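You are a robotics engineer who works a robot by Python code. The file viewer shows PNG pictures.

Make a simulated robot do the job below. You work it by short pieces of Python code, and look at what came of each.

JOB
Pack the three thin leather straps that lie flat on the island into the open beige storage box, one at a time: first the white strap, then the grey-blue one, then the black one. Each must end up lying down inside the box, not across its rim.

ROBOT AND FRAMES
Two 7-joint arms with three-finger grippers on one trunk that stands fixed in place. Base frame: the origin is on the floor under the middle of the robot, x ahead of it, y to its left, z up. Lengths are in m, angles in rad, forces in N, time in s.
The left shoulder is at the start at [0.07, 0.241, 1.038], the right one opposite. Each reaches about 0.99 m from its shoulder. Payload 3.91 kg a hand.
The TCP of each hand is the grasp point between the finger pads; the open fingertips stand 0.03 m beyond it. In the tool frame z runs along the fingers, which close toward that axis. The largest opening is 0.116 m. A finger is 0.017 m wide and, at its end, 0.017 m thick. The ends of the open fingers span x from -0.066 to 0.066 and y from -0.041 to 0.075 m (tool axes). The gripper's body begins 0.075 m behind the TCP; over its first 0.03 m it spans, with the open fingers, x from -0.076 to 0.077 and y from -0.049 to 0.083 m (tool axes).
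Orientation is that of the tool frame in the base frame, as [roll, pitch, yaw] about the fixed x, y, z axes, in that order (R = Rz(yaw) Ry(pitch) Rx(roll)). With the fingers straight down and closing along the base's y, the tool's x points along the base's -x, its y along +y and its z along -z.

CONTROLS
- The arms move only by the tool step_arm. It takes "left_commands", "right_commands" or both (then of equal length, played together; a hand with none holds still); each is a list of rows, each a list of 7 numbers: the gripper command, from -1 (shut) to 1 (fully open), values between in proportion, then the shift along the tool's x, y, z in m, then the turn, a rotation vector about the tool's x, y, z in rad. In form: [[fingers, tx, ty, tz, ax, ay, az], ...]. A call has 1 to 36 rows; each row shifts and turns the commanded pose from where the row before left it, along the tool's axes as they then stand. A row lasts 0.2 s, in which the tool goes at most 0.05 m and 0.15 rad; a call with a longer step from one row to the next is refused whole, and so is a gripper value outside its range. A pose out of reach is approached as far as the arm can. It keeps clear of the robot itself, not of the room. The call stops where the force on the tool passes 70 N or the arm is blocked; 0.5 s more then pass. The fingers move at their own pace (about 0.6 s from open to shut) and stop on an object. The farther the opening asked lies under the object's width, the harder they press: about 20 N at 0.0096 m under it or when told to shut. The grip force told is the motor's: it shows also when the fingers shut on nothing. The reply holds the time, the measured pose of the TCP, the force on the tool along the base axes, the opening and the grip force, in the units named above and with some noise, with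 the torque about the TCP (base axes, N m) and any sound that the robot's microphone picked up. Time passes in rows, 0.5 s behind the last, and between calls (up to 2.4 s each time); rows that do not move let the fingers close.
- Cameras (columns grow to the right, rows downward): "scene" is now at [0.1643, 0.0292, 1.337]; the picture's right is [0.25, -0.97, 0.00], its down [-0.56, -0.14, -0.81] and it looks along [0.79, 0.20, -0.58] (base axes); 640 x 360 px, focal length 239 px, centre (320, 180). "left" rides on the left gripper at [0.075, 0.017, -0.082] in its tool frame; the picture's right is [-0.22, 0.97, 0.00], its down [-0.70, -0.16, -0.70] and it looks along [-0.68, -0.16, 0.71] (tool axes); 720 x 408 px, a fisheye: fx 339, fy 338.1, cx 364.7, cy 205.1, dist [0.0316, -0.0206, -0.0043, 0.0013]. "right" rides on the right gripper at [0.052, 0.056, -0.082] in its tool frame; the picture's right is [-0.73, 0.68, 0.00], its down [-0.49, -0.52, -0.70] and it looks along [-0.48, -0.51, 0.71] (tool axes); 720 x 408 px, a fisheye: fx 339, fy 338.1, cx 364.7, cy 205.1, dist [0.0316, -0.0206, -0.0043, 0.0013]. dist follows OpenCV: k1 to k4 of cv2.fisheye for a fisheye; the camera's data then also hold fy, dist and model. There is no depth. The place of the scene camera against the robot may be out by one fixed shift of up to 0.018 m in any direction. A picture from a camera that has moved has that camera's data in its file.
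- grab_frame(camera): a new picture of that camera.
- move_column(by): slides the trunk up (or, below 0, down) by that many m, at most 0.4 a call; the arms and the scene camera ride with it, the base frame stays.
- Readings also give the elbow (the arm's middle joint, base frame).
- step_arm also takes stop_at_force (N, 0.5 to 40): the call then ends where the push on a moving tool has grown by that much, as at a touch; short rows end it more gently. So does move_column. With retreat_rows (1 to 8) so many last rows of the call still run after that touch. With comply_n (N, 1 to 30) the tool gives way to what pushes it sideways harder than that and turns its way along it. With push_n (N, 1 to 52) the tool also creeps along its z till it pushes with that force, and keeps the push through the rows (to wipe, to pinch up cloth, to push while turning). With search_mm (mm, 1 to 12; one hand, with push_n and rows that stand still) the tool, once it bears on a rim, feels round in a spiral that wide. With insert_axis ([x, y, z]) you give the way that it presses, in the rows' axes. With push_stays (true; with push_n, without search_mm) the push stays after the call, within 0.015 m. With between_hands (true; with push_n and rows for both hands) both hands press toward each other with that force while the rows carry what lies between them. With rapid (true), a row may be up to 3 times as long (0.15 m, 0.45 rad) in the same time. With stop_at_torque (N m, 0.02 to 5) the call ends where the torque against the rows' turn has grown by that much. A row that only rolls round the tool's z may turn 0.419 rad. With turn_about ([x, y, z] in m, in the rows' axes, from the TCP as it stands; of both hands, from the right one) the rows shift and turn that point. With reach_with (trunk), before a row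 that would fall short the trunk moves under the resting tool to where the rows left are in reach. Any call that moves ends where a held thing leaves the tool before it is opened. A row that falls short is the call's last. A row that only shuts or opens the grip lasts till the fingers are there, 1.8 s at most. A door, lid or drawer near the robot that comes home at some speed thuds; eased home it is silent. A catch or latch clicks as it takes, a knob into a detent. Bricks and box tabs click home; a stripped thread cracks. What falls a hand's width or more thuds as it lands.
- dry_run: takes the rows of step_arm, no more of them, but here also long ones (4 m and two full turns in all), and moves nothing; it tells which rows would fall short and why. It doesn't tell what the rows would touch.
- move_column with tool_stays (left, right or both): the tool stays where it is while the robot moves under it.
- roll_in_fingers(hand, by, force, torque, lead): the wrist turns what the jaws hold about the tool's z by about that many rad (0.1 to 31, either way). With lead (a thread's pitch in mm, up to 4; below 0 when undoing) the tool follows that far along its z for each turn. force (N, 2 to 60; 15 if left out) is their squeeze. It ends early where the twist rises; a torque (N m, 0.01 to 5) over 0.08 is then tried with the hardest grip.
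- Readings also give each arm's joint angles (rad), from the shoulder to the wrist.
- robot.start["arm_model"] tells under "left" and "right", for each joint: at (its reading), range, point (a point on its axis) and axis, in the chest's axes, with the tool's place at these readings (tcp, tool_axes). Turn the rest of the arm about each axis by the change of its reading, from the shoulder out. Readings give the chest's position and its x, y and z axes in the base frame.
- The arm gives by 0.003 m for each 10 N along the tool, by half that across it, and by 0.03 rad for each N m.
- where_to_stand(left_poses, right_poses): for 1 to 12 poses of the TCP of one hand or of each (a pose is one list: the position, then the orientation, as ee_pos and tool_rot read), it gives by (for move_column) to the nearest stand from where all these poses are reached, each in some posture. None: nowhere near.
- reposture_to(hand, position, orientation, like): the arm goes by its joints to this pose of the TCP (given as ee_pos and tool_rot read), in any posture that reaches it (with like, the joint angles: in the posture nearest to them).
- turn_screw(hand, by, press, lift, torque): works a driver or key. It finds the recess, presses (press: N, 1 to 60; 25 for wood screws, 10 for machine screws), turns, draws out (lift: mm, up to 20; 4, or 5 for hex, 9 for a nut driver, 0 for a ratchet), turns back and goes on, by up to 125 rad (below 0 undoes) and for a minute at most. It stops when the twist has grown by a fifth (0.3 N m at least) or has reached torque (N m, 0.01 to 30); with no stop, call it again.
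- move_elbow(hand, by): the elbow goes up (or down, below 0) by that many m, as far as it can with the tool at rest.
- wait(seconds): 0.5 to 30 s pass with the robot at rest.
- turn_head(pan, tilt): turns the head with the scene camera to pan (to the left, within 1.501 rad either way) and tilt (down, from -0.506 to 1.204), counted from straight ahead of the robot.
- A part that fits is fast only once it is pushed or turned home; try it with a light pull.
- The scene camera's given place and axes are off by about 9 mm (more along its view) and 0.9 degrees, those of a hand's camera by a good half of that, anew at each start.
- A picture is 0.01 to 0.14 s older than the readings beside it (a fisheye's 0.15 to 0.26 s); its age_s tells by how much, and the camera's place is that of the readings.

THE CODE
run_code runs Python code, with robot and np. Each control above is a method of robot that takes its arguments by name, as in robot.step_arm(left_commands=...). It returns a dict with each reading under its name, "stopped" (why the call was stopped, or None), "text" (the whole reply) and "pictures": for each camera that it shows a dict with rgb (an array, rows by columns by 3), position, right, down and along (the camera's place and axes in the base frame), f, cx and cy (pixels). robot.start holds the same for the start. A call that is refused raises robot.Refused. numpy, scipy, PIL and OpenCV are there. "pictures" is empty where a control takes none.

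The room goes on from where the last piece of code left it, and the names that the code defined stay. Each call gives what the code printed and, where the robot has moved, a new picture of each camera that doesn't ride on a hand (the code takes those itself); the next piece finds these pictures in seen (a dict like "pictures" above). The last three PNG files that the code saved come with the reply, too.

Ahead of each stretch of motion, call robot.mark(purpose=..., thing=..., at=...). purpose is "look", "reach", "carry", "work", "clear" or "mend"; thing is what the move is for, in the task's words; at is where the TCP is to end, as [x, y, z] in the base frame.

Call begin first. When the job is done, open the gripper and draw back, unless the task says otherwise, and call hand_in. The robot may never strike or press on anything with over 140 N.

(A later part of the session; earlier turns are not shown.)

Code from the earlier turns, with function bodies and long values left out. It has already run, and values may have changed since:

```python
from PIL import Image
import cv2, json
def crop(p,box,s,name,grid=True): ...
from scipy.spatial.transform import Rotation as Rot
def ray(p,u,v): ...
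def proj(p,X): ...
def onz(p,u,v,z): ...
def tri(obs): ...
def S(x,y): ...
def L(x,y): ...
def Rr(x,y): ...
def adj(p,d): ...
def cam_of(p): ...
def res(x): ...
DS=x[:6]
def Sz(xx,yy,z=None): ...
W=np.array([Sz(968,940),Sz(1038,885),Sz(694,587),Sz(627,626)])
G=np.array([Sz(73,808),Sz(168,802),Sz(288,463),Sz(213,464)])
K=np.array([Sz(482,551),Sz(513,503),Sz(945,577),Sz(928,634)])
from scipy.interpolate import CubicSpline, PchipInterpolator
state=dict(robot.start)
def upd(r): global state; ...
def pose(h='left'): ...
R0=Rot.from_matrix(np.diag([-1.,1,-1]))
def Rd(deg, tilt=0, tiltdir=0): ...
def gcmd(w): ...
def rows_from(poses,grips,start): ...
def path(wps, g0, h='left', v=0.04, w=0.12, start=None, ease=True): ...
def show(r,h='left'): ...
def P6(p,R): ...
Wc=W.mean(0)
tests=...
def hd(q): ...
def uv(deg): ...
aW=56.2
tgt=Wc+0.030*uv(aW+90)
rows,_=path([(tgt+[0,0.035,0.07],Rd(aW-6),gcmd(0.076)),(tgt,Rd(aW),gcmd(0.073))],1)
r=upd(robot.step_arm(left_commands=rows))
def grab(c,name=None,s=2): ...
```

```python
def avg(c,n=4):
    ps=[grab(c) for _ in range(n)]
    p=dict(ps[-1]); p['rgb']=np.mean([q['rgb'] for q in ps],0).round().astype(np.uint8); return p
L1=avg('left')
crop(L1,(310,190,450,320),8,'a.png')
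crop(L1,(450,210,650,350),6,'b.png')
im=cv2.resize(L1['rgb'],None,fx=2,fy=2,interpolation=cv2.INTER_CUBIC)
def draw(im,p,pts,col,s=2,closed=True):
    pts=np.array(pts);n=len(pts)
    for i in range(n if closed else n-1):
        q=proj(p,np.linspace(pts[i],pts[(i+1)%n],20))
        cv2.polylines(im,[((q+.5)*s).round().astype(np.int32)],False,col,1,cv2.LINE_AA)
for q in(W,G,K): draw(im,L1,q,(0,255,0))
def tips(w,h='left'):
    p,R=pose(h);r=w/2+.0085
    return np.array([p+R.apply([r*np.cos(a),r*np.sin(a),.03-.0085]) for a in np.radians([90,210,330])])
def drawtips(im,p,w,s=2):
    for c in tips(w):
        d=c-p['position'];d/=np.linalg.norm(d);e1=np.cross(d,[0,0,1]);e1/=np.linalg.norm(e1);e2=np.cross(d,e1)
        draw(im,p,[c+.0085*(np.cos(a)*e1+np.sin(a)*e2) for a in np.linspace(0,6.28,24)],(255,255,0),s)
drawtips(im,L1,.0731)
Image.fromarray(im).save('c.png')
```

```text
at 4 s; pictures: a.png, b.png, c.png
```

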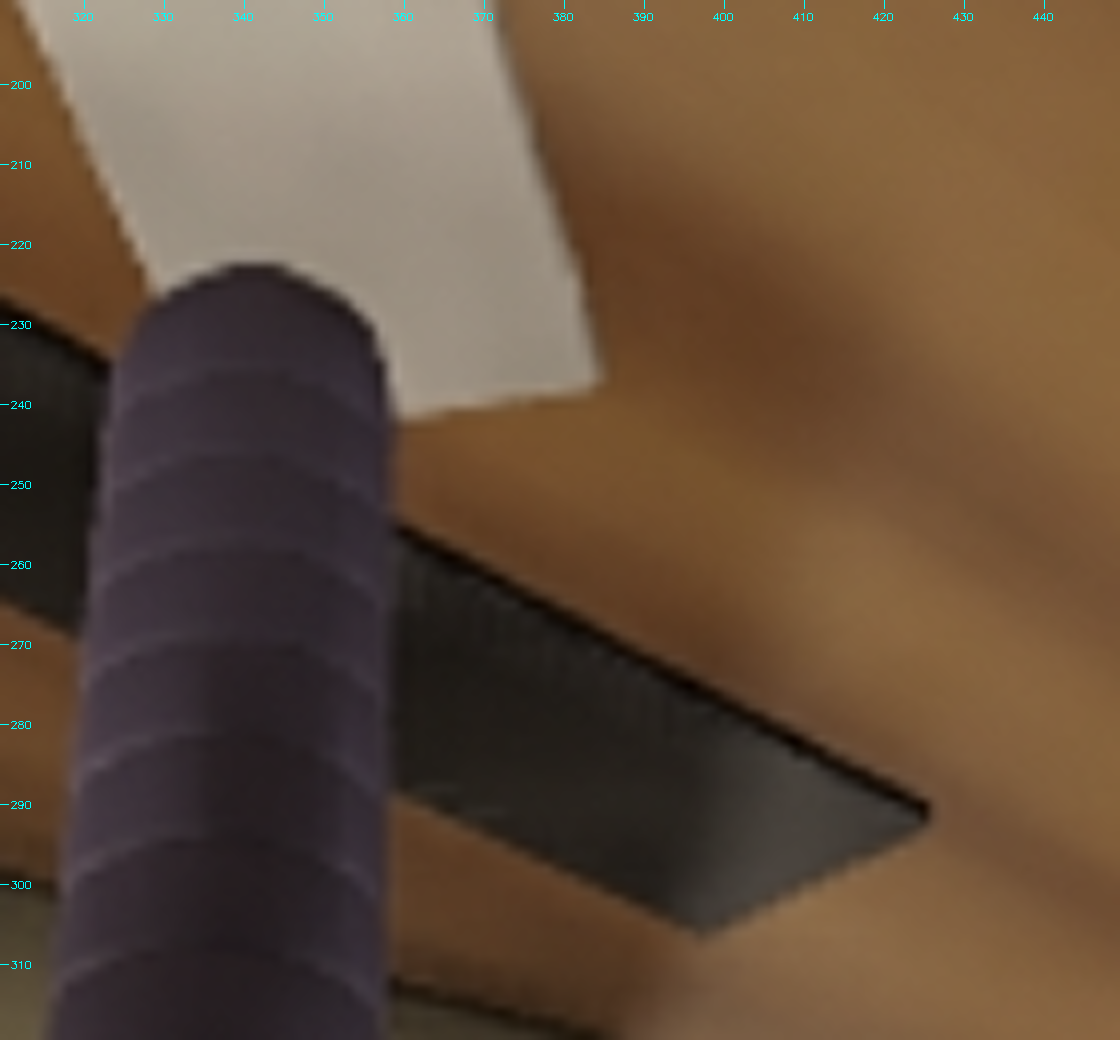

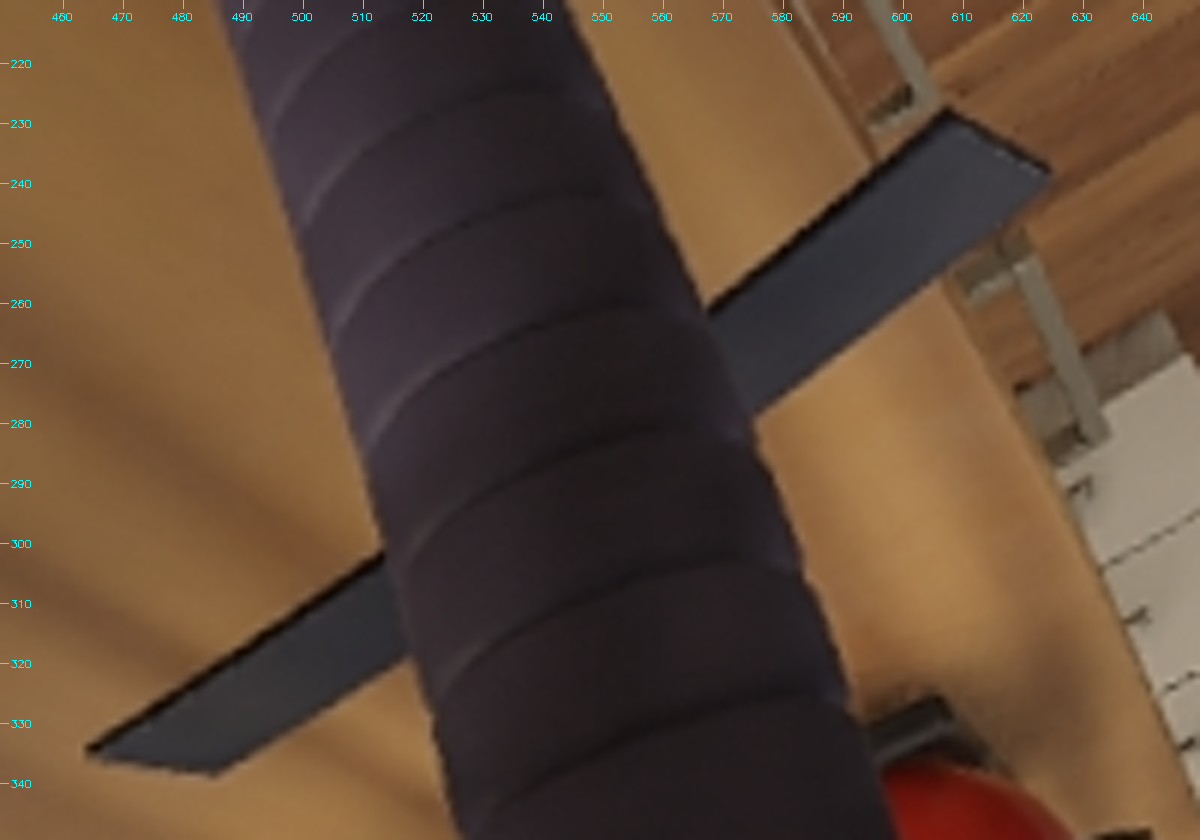

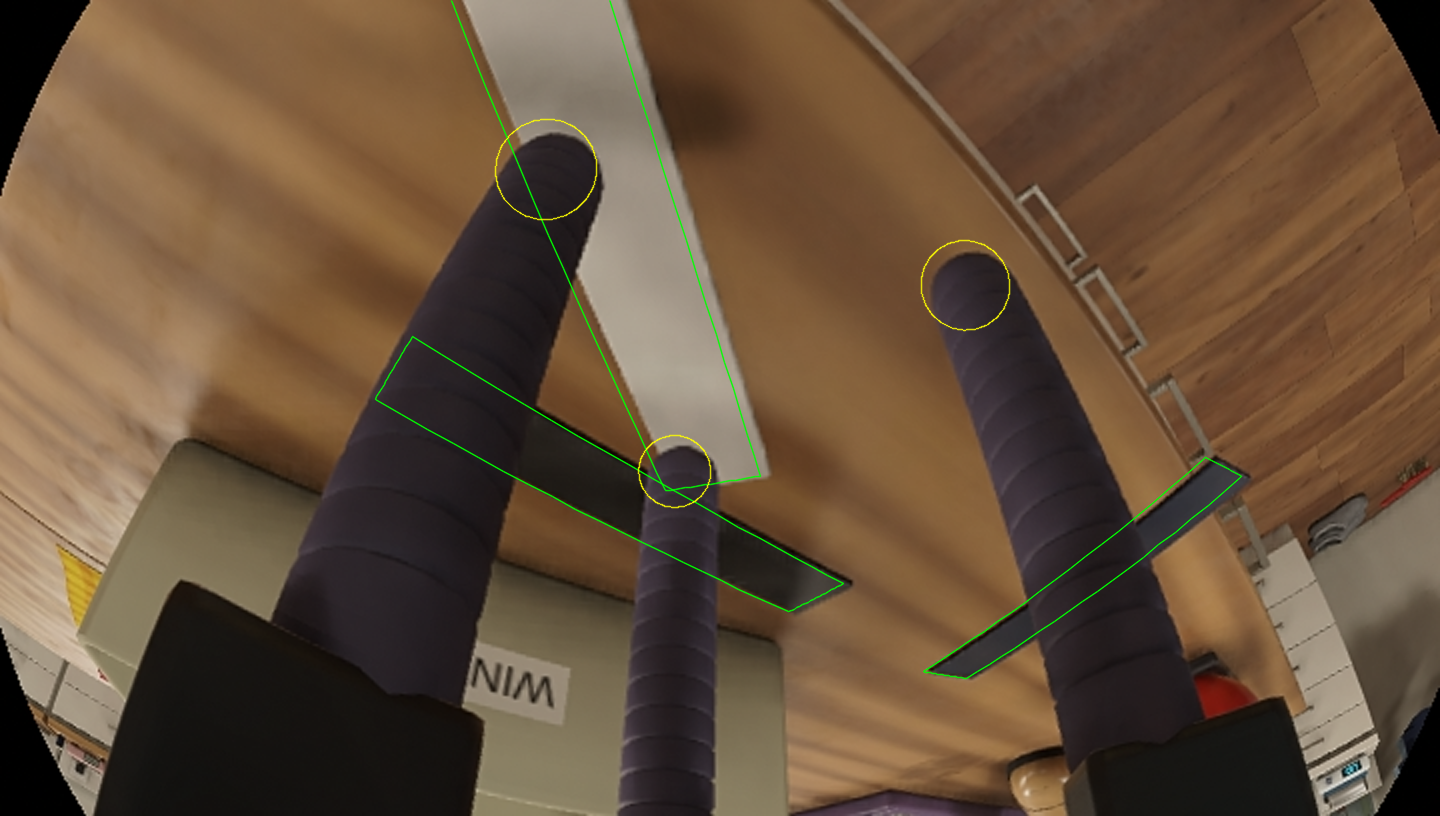

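```python
p,R=pose()
tgt=Wc+0.0335*uv(aW+90); tgt[2]=0.882
g=gcmd(0.073)
robot.mark(purpose='reach',thing='white strap',at=[float(tgt[0]),float(tgt[1]),0.893])
poses=[(np.r_[tgt[:2],z],Rd(aW)) for z in(0.920,0.908,0.902,0.898,0.895,0.892,0.889,0.886,0.883,0.880)]
r=upd(robot.step_arm(left_commands=rows_from(poses,[g]*len(poses),(p,R)),stop_at_force=6)); show(r)
L2=grab('left','a.png')
```

```text
stopped: stopped in row 8 (left hand): the force on the tool changed by as much as was asked; the commanded pose now lies on the row's line, as far along as the tool got
  time 6.5
  left_ee_pos [0.5487, 0.1786, 0.8931]
  left_tool_rot [-3.137, -0.001, -2.164]
  left_wrist_force [0.0, -0.6, 1.2]
  left_moment [-0.03, -0.02, 0.01]
  left_grip_width 0.0731
  left_grip_force 0.0
  left_joint angles [2.758, -0.199, 0.026, 1.937, 0.496, -0.955, 1.164]
  left_elbow [0.2369, 0.1679, 1.3623]
  chest position [0.0037, 0.0002, 1.0364]
at 6 s; pictures: scene, a.png
```

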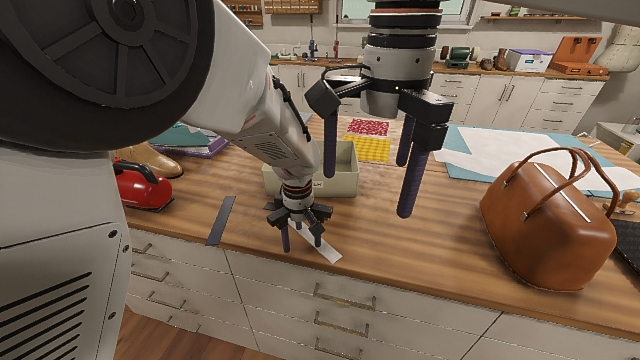

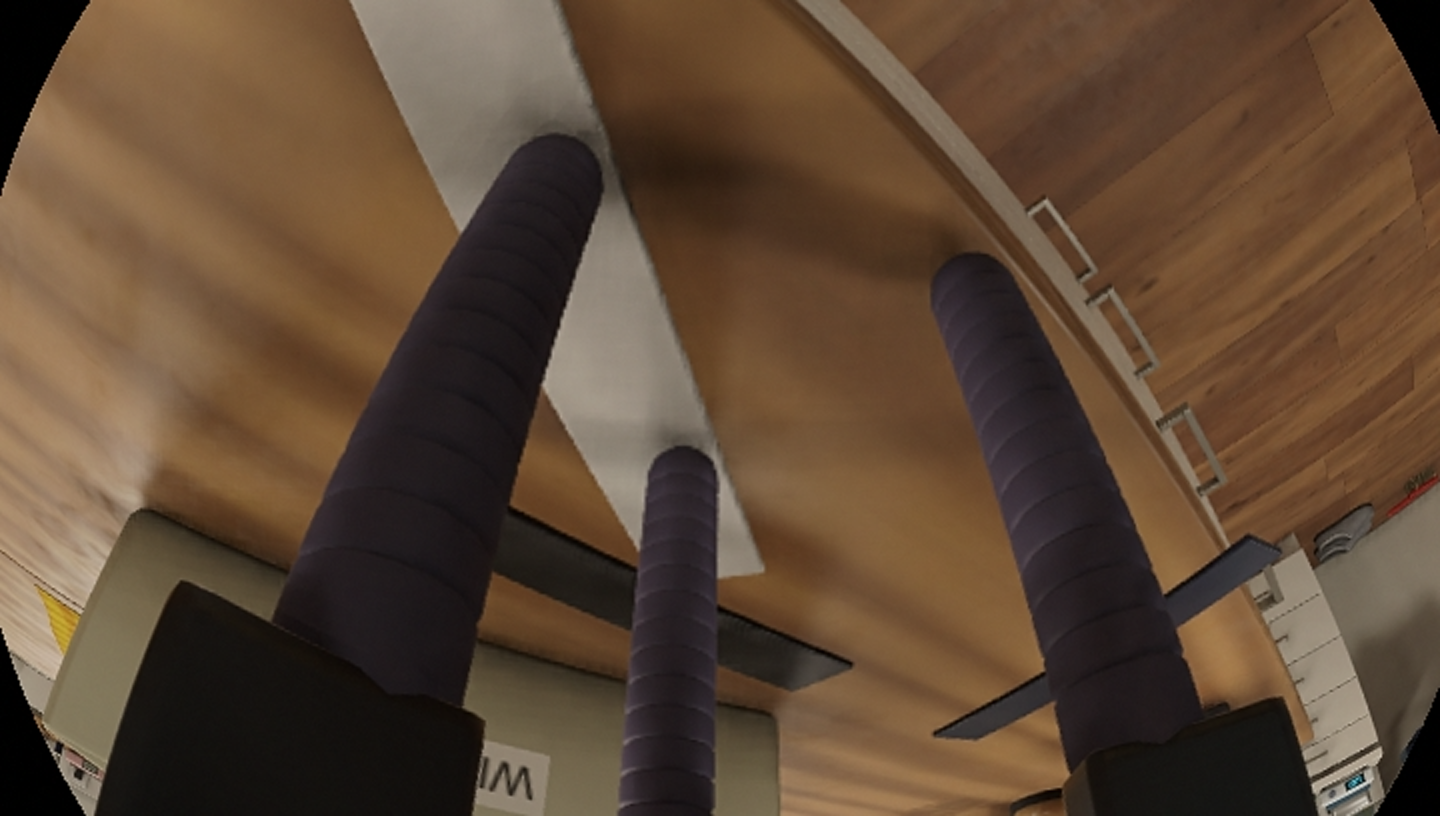

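```python
robot.mark(purpose='reach',thing='white strap',at=[0.5487,0.1786,0.891])
ws=[.073,.073,.073,.064,.054,.044,.034,.024,.014,.004,0,0]
rows=[[gcmd(w),0,0,0,0,0,0] for w in ws]
r=upd(robot.step_arm(left_commands=rows,push_n=10)); show(r); print(r['text'])
L3=grab('left','a.png'); crop(grab('scene'),(240,160,370,280),7,'b.png')
```

```text
stopped: None
  time 18.8
  left_ee_pos [0.5482, 0.1798, 0.8922]
  left_tool_rot [-3.135, 0.0, -2.158]
  left_wrist_force [-0.8, 0.6, 9.5]
  left_moment [0.01, -0.04, 0.02]
  left_grip_width 0.0094
  left_grip_force 20.1
  left_joint angles [2.756, -0.197, 0.024, 1.936, 0.496, -0.951, 1.166]
  left_elbow [0.2361, 0.1679, 1.3625]
  chest position [0.0033, -0.0008, 1.0383]
time: 18.8
left_ee_pos: [0.5482, 0.1798, 0.8922]
left_tool_rot: [-3.135, 0.0, -2.158]
left_wrist_force: [-0.8, 0.6, 9.5]
left_mean force: [0.25, -0.36, 9.46]
left_moment: [0.01, -0.04, 0.02]
left_grip_width: 0.0094
left_grip_force: 20.1
left_joint angles: [2.756, -0.197, 0.024, 1.936, 0.496, -0.951, 1.166]
left_elbow: [0.2361, 0.1679, 1.3625]
right_ee_pos: [0.4354, 0.0194, 1.187]
right_tool_rot: [3.141, -0.003, 3.141]
right_wrist_force: [-0.4, 0.6, 0.5]
right_mean force: [-0.03, -0.01, 0.0]
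right_moment: [0.01, -0.01, 0.03]
right_grip_width: 0.1157
right_grip_force: 0.1
right_joint angles: [2.51, 0.333, 1.407, 1.571, 1.703, 2.157, -2.655]
right_elbow: [0.2871, -0.3309, 1.3267]
left joints allow a turn about the tool's z of: [6.283, -0.349]
trunk travel left (down, up): [-0.575, 0.265]
chest position: [0.0033, -0.0008, 1.0383]
chest axes: [[1.0, 0.0, -0.0028], [0.0, 1.0, 0.0001], [0.0028, -0.0001, 1.0]]
head pan, tilt: [0.248, 0.614]
at 20 s; pictures: scene, a.png, b.png
```

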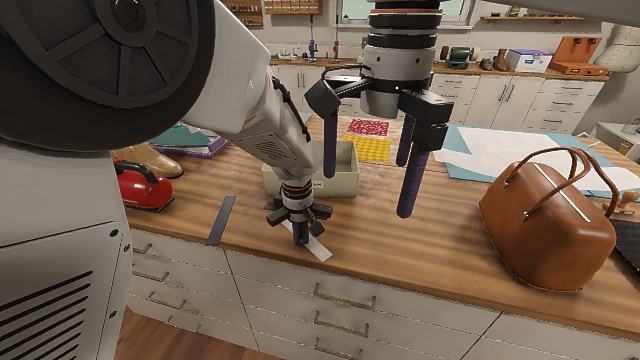

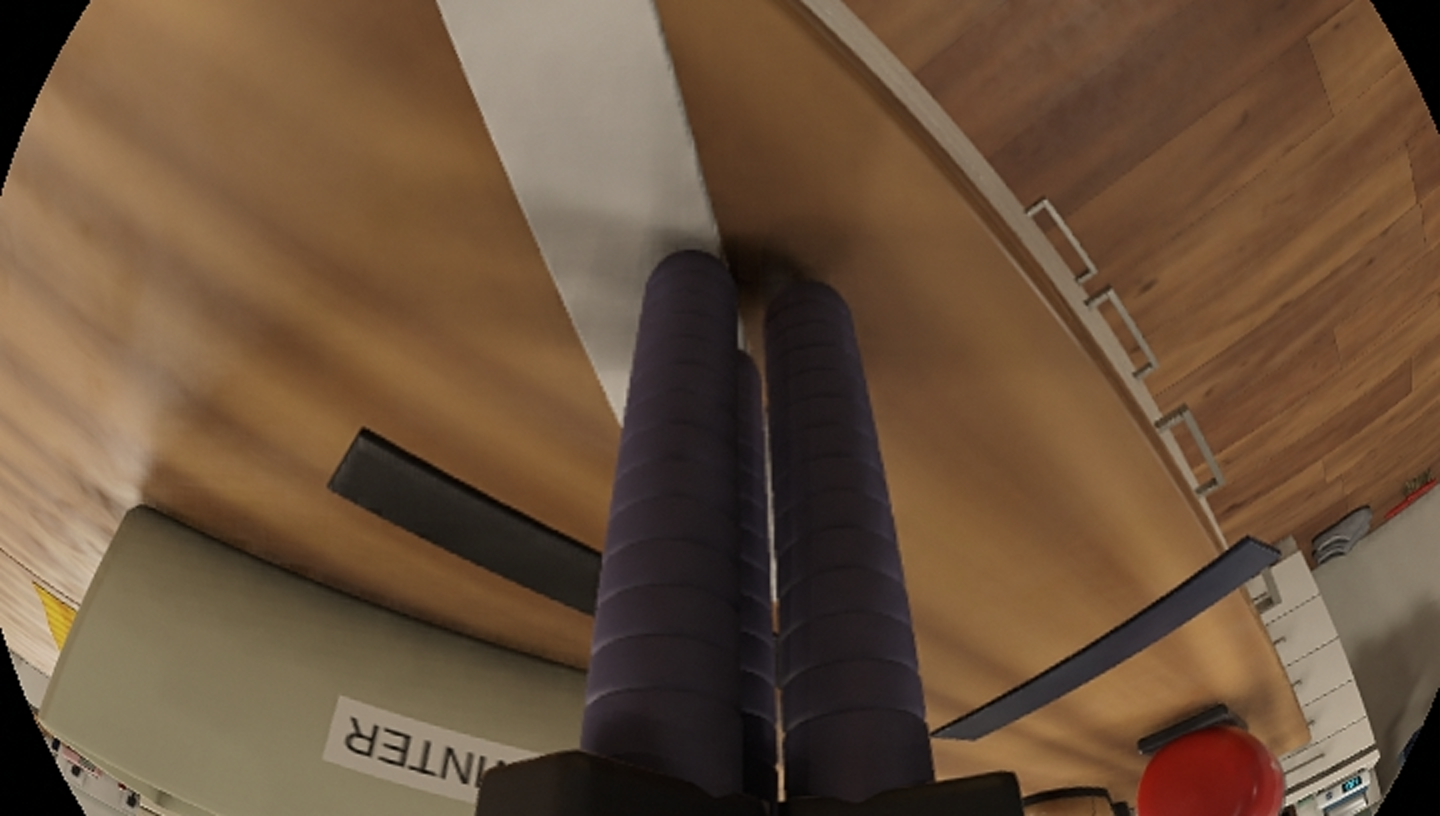

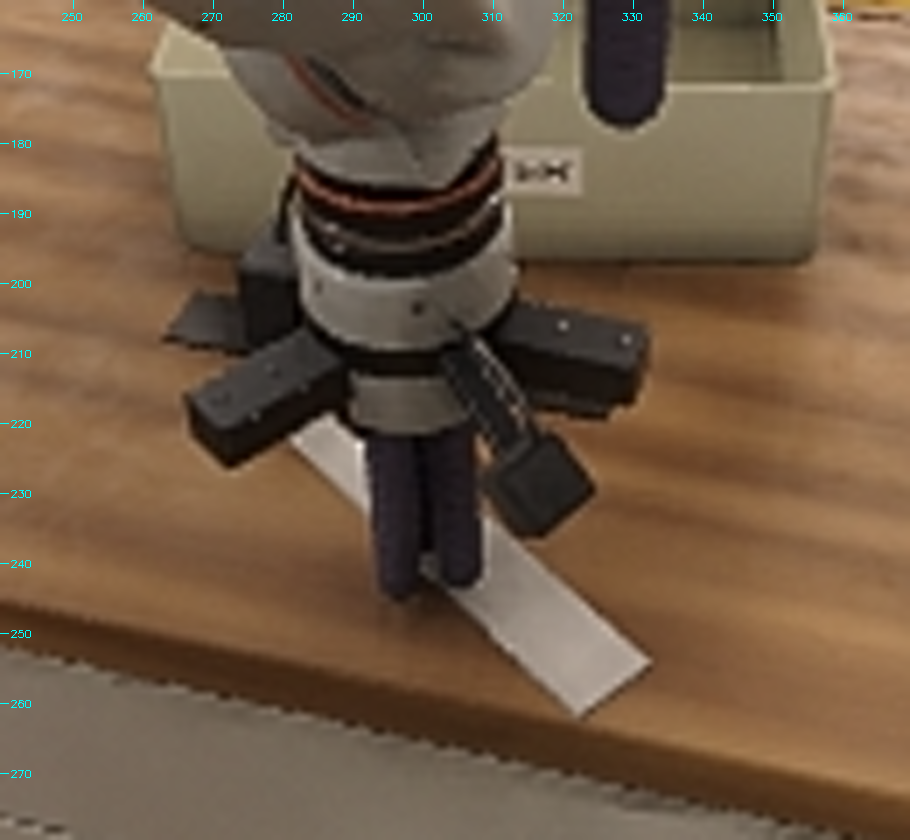

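```python
L3=avg('left'); S3=avg('scene')
def ortho(p,x0,x1,y0,y1,z,res=0.0004,name=None,grid=0.02):
    # top view: up = +x, left = +y
    xs=np.arange(x1,x0,-res);ys=np.arange(y1,y0,-res)
    XX,YY=np.meshgrid(xs,ys,indexing='ij')
    Pw=np.c_[XX.ravel(),YY.ravel(),np.full(XX.size,z)]
    q=proj(p,Pw).astype(np.float32)
    bad=((Pw-p['position'])@p['along'])<0.0
    q[bad]=-10
    im=cv2.remap(p['rgb'],q[:,0].reshape(XX.shape),q[:,1].reshape(XX.shape),cv2.INTER_CUBIC)
    if grid:
        for x in np.arange(np.ceil(x0/grid)*grid,x1,grid):
            Y=int(round((x1-x)/res)); cv2.putText(im,'%.2f'%x,(2,Y-2),0,0.35,(0,255,255),1)
            for y in np.arange(np.ceil(y0/grid)*grid,y1,grid):
                X=int(round((y1-y)/res)); cv2.drawMarker(im,(X,Y),(0,255,255),cv2.MARKER_CROSS,5,1)
        for y in np.arange(np.ceil(y0/grid)*grid,y1,grid):
            X=int(round((y1-y)/res)); cv2.putText(im,'%.2f'%y,(X-12,10),0,0.35,(0,255,255),1)
    if name: Image.fromarray(im).save(name)
    return im
ortho(L1,.44,.78,.04,.52,.8625,name='a.png')
ortho(L3,.44,.78,.04,.52,.8625,name='b.png')
ortho(adj(S3,DS),.44,.78,.04,.52,.8625,name='c.png');
```

```text
at 22 s; pictures: a.png, b.png, c.png
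```

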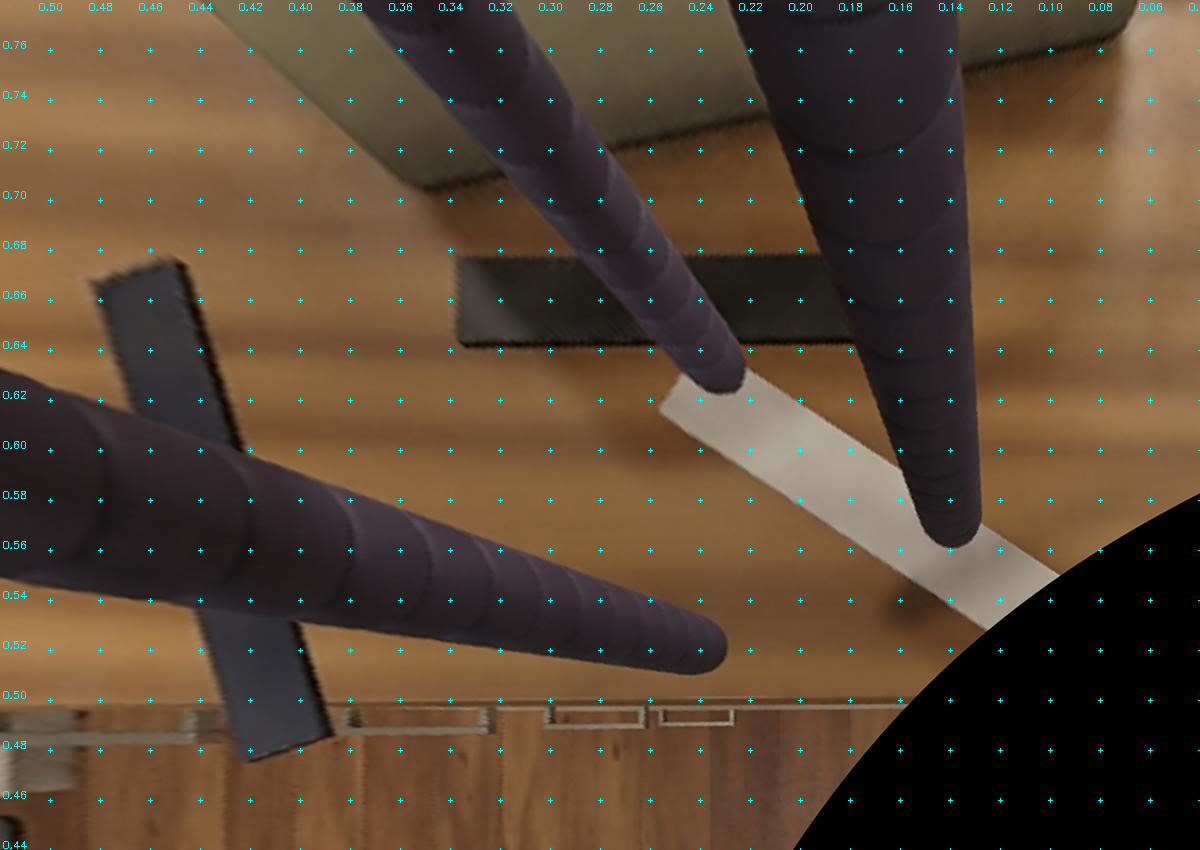

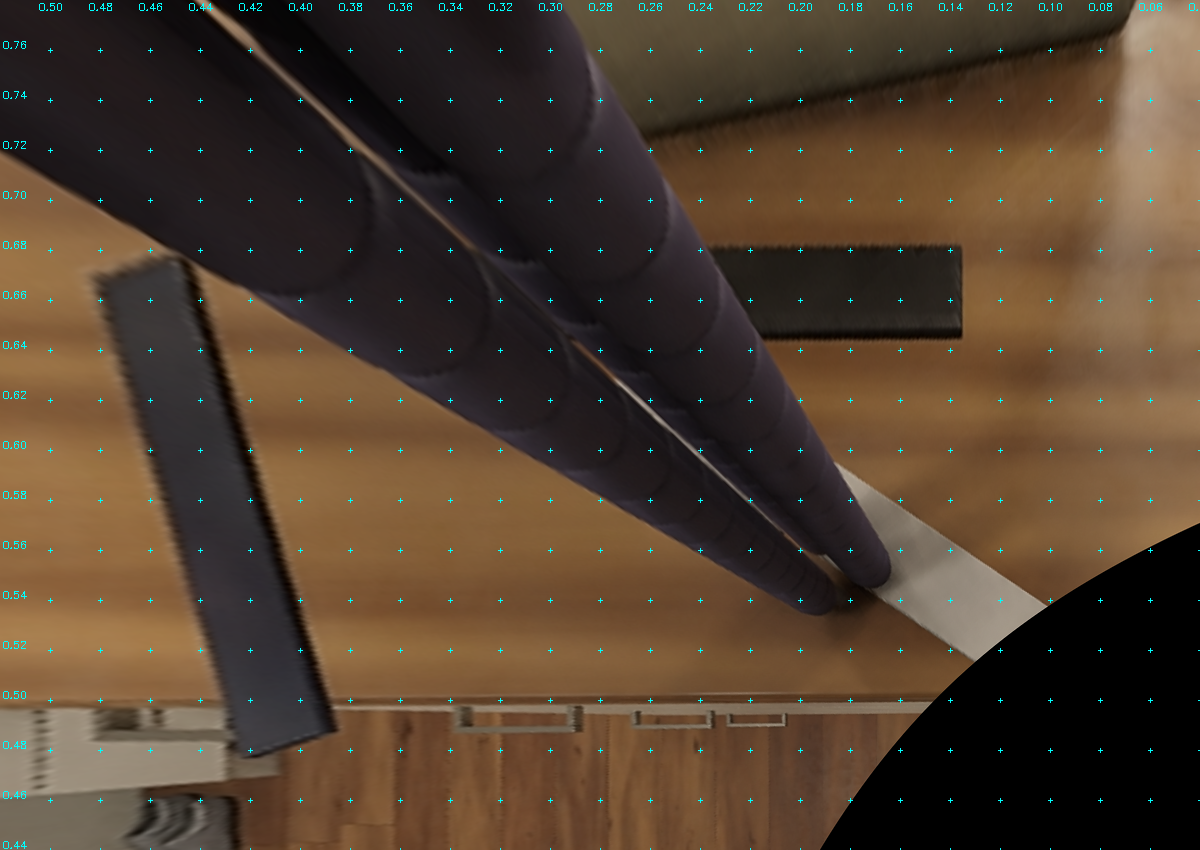

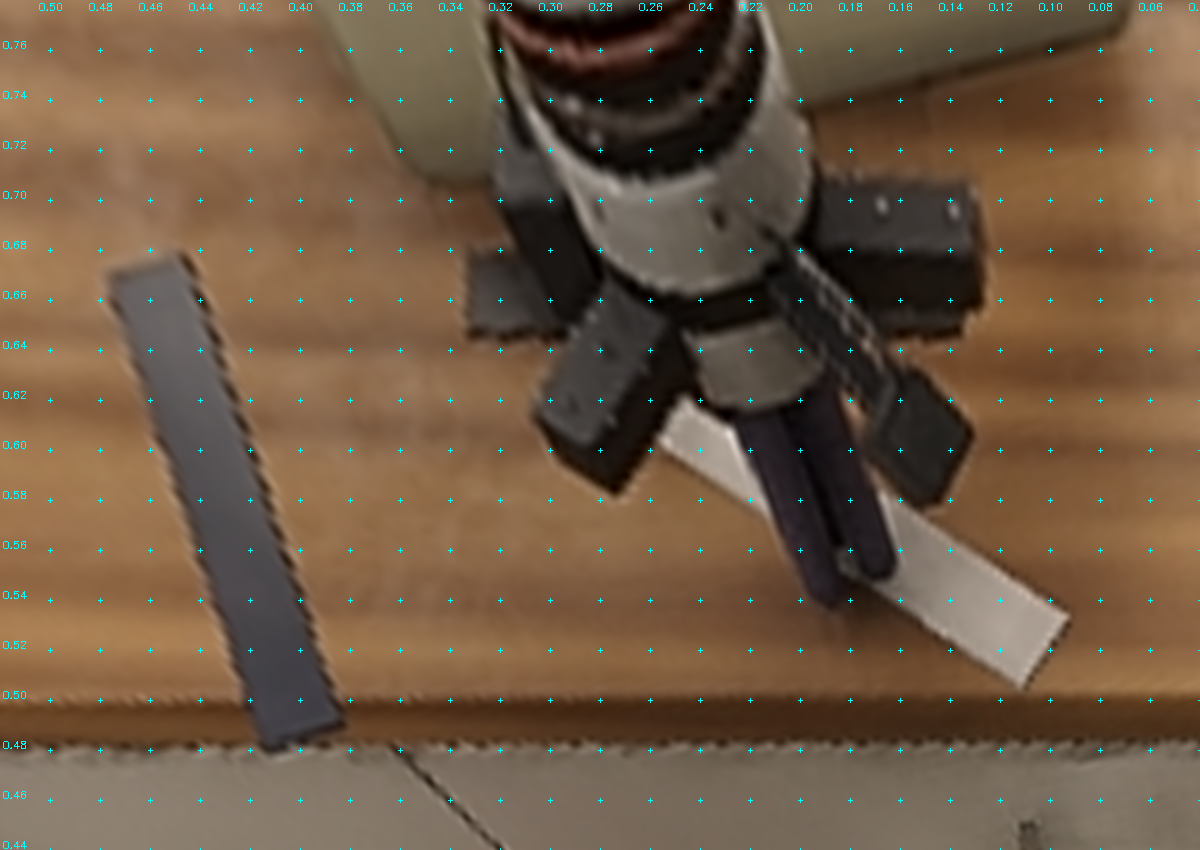

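```python
def dry(wps,h='left'):
    p,R=pose(h);rows=rows_from([(np.array(a[0],float),a[1]) for a in wps],[0]*len(wps),(p,R))
    return robot.dry_run(left_commands=rows)['text']
for d0 in(116.2,-3.8):
  for dl in(45,60,72):
    for t in(0,8):
        d=d0-26.2
        print(d0,dl,t,dry([([.58,.205,.90],Rd(d0)),([.55,.19,.892],Rd(d)),([.47,.15,.878],Rd(d)),([.52,.16,.98],Rd(d+10)),([.80,.17,1.01],Rd(d+dl,t,0)),([.815,.17,.90],Rd(d+dl,t,0))]))
```

```text
116.2 45 0 left hand would fall short: row 5 (row 5: joint 7 at its end (1 is at the shoulder); short by 0.006 m and 0.017 rad; another posture of the arm reaches the last pose; with reach_with the robot looks for a place from which the rows are in reach)
116.2 45 8 every row is in reach
116.2 60 0 left hand would fall short: row 5, 6 (row 5: the arm would meet the other arm; short by 0.036 m and 0.122 rad; another posture of the arm reaches the last pose; with reach_with the robot looks for a place from which the rows are in reach)
116.2 60 8 left hand would fall short: row 5 (row 5: the arm would meet the other arm; short by 0.016 m and 0.052 rad; another posture of the arm reaches the last pose; with reach_with the robot looks for a place from which the rows are in reach)
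116.2 72 0 left hand would fall short: row 5, 6 (row 5: the arm would meet the robot's body; short by 0.071 m and 0.279 rad; another posture of the arm reaches the last pose; with reach_with the robot looks for a place from which the rows are in reach)
116.2 72 8 left hand would fall short: row 5, 6 (row 5: the arm would meet the other arm; short by 0.049 m and 0.192 rad; another posture of the arm reaches the last pose; with reach_with the robot looks for a place from which the rows are in reach)
-3.8 45 0 every row is in reach
-3.8 45 8 every row is in reach
-3.8 60 0 every row is in reach
-3.8 60 8 every row is in reach
-3.8 72 0 every row is in reach
-3.8 72 8 every row is in reach
at 25 s; pictures: scene
```

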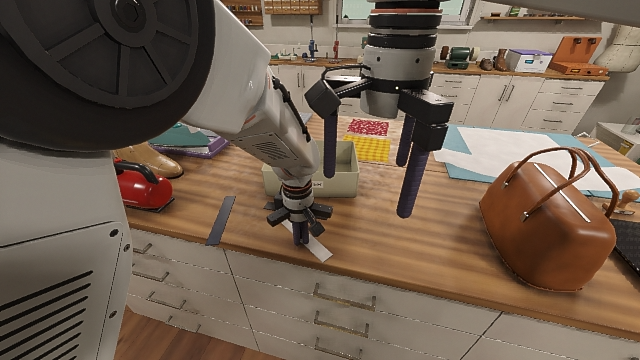

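```python
def enh(p,box,s,name,gain=2.5):
    x0,y0,x1,y1=box
    a=p['rgb'].astype(float).copy(); m=np.median(a[y0:y1,x0:x1].reshape(-1,3),0)
    a=np.clip((a-m)*gain+128,0,255).astype(np.uint8); crop(a,box,s,name)
L3=avg('left',8)
crop(L3,(210,0,450,220),5,'a.png')
g=L3['rgb'].astype(float).mean(2); Image.fromarray(cv2.resize(np.clip((g[0:220,210:450]-110)*4,0,255).astype(np.uint8),None,fx=4,fy=4,interpolation=cv2.INTER_CUBIC)).save('b.png')
enh(L3,(150,200,310,320),7,'c.png',3)
```

```text
at 27 s; pictures: a.png, b.png, c.png
```

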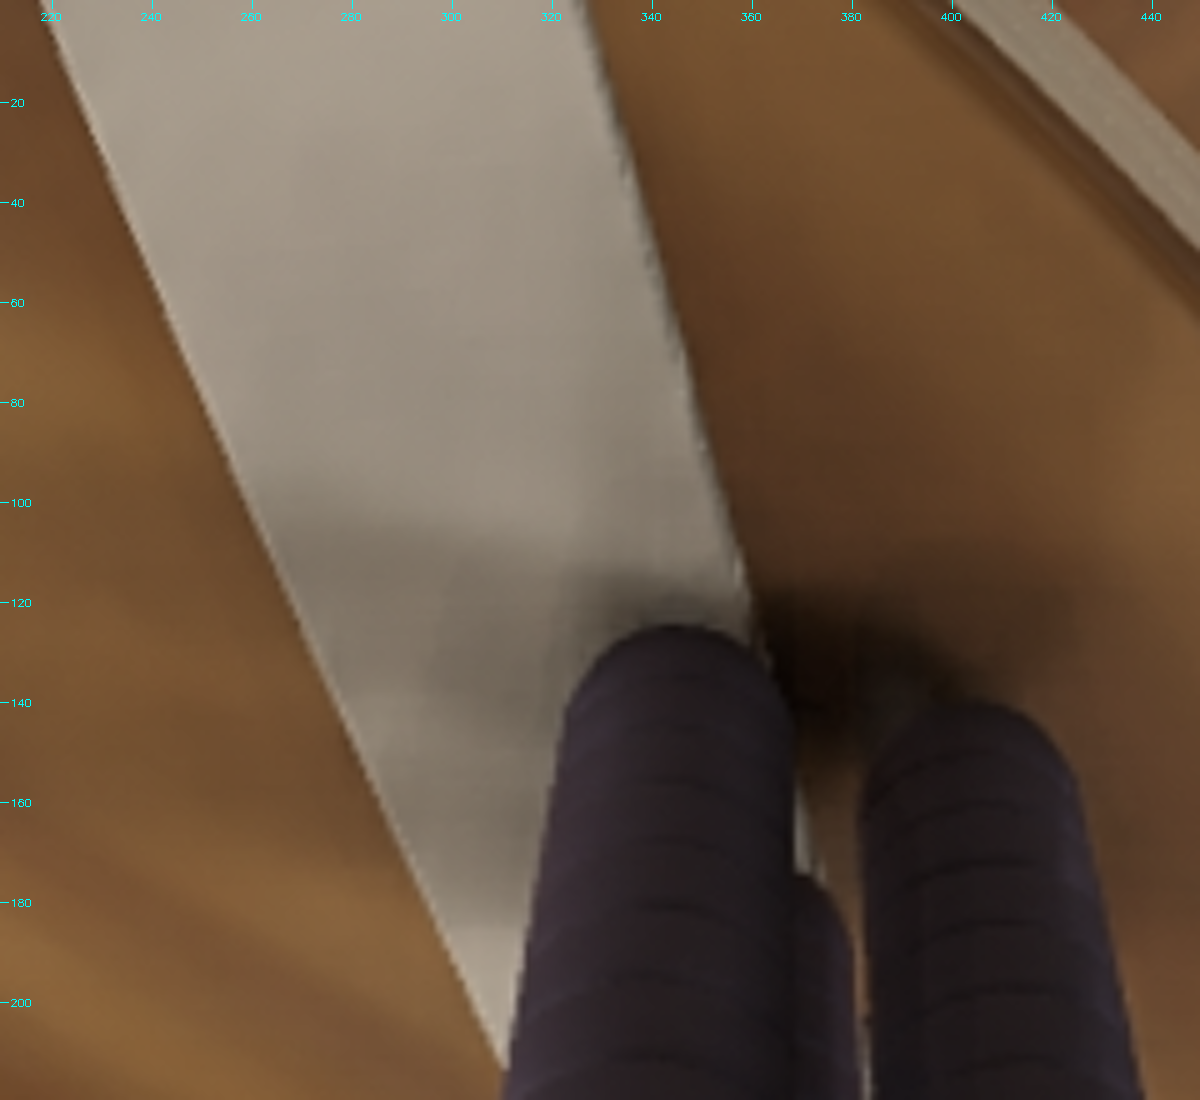

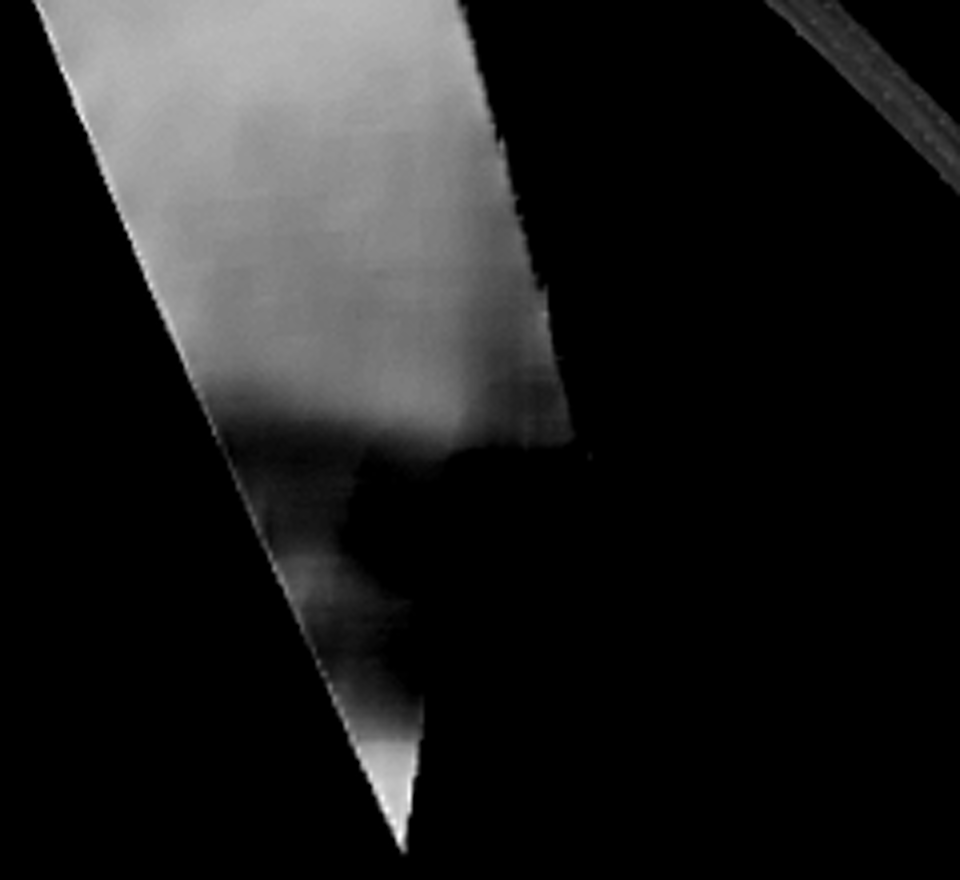

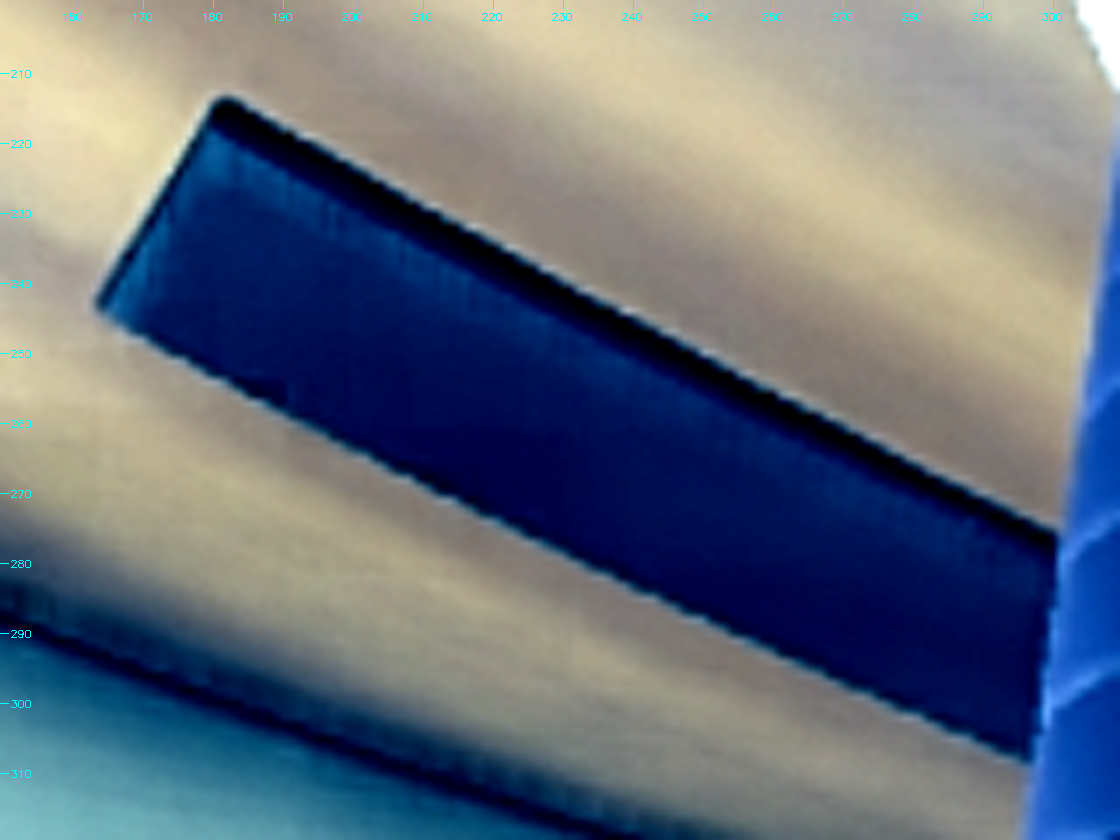

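```python
aW=55.9; u=uv(aW); n=uv(aW+90)
N0=np.array([0.519,0.101,0]); N0=N0+n*(-0.3710-(N0@uv(55.7+90)))
tgt=N0+0.12*u-0.008*n
p,R=pose()
robot.mark(purpose='mend',thing='white strap',at=[float(tgt[0]),float(tgt[1]),0.891])
def at(xy,z): return np.array([xy[0],xy[1],z])
go=gcmd(0.067)
poses=[(at(p,0.897),Rd(aW)),(at(p+0.1*(tgt-p),0.904),Rd(aW)),(at(p+0.4*(tgt-p),0.906),Rd(aW)),(at(p+0.75*(tgt-p),0.906),Rd(aW)),(at(p+0.95*(tgt-p),0.904),Rd(aW)),(at(tgt,0.900),Rd(aW)),(at(tgt,0.8965),Rd(aW))]
pc=p.copy(); pc[2]-=0.002
r=upd(robot.step_arm(left_commands=rows_from(poses,[-1,-1,go,go,go,go,go],(pc,R)))); show(r); print(tgt)
L4=avg('left',2); Image.fromarray(cv2.resize(L4['rgb'],None,fx=2,fy=2,interpolation=cv2.INTER_CUBIC)).save('a.png')
ortho(L4,.48,.70,.06,.32,.8625,res=0.00025,name='b.png');
```

```text
stopped: None
  time 29.2
  left_ee_pos [0.5919, 0.195, 0.8939]
  left_tool_rot [3.136, 0.001, -2.167]
  left_wrist_force [0.2, -0.9, -0.5]
  left_moment [-0.02, 0.01, 0.04]
  left_grip_width 0.0671
  left_grip_force 0.1
  left_joint angles [2.66, -0.175, -0.021, 1.787, 0.483, -1.028, 1.178]
  left_elbow [0.2682, 0.1795, 1.3483]
  chest position [0.005, 0.001, 1.038]
[0.5922 0.1963 0.    ]
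at 29 s; pictures: scene, a.png, b.png
```

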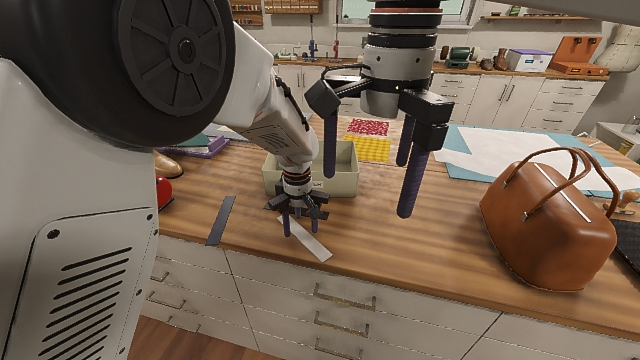

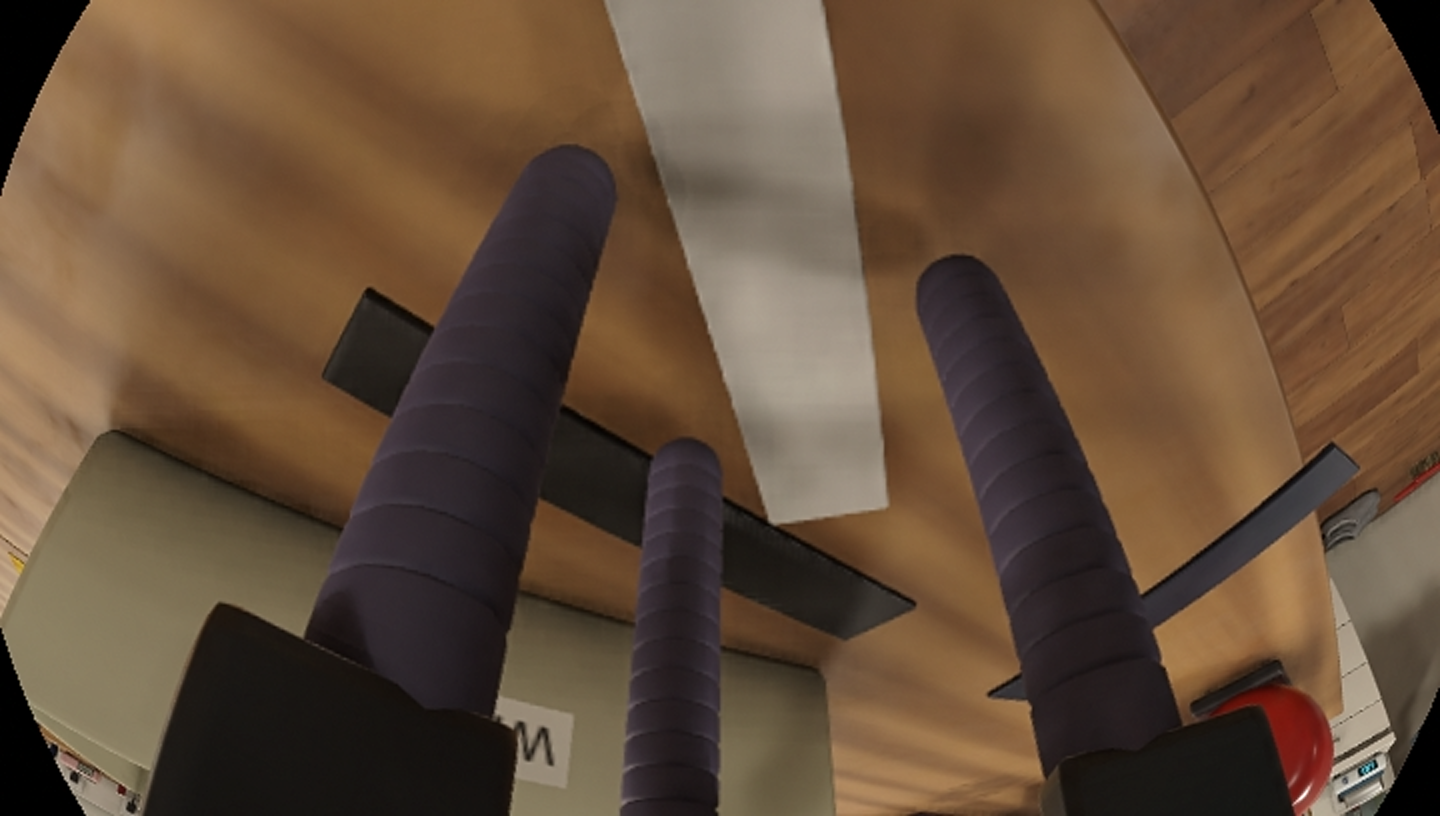

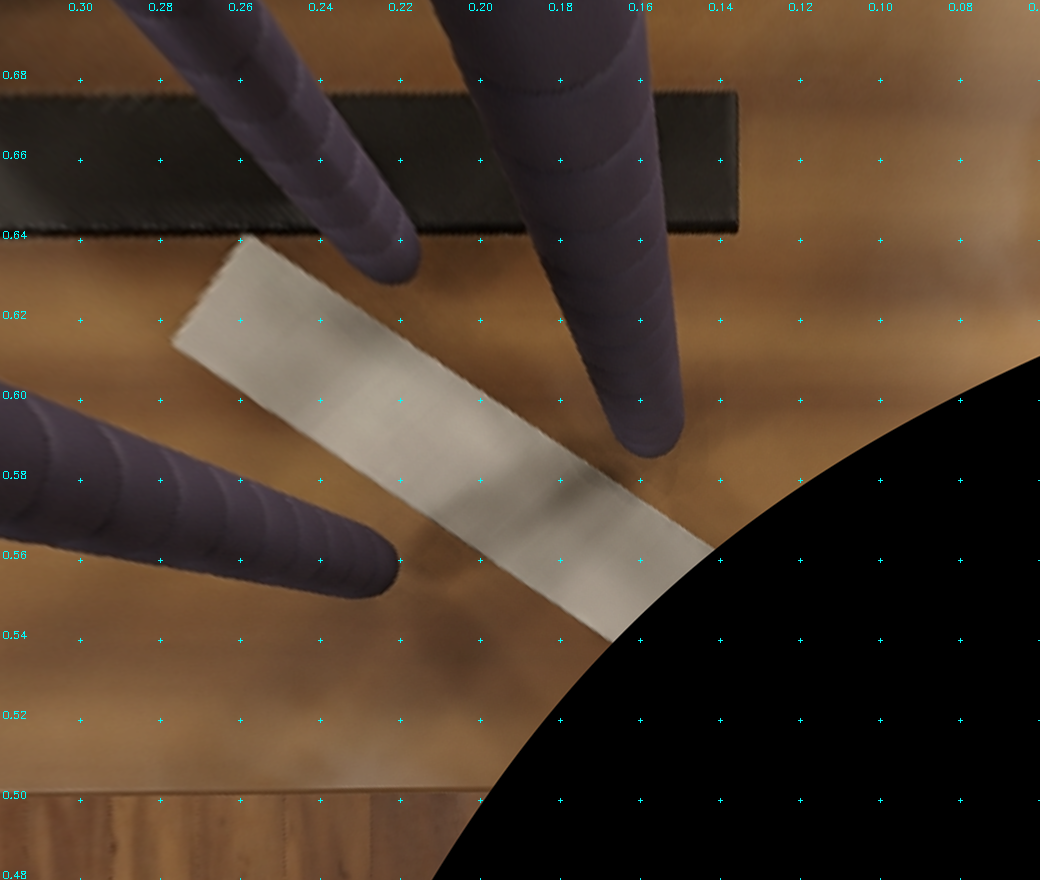

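```python
robot.mark(purpose='reach',thing='white strap',at=[0.592,0.195,0.891])
ws=[.067,.067,.052,.039,.039]
r=upd(robot.step_arm(left_commands=[[gcmd(w),0,0,0,0,0,0] for w in ws],push_n=7)); show(r)
L5=avg('left',2); Image.fromarray(cv2.resize(L5['rgb'],None,fx=2,fy=2,interpolation=cv2.INTER_CUBIC)).save('a.png')
```

```text
stopped: None
  time 30.9
  left_ee_pos [0.5919, 0.1966, 0.8901]
  left_tool_rot [3.136, 0.001, -2.167]
  left_wrist_force [-0.6, -0.4, 6.5]
  left_moment [0.06, 0.01, 0.08]
  left_grip_width 0.04
  left_grip_force 2.3
  left_joint angles [2.653, -0.176, -0.021, 1.785, 0.483, -1.021, 1.176]
  left_elbow [0.2734, 0.1793, 1.3442]
  chest position [0.0031, 0.0007, 1.0378]
at 31 s; pictures: scene, a.png
```

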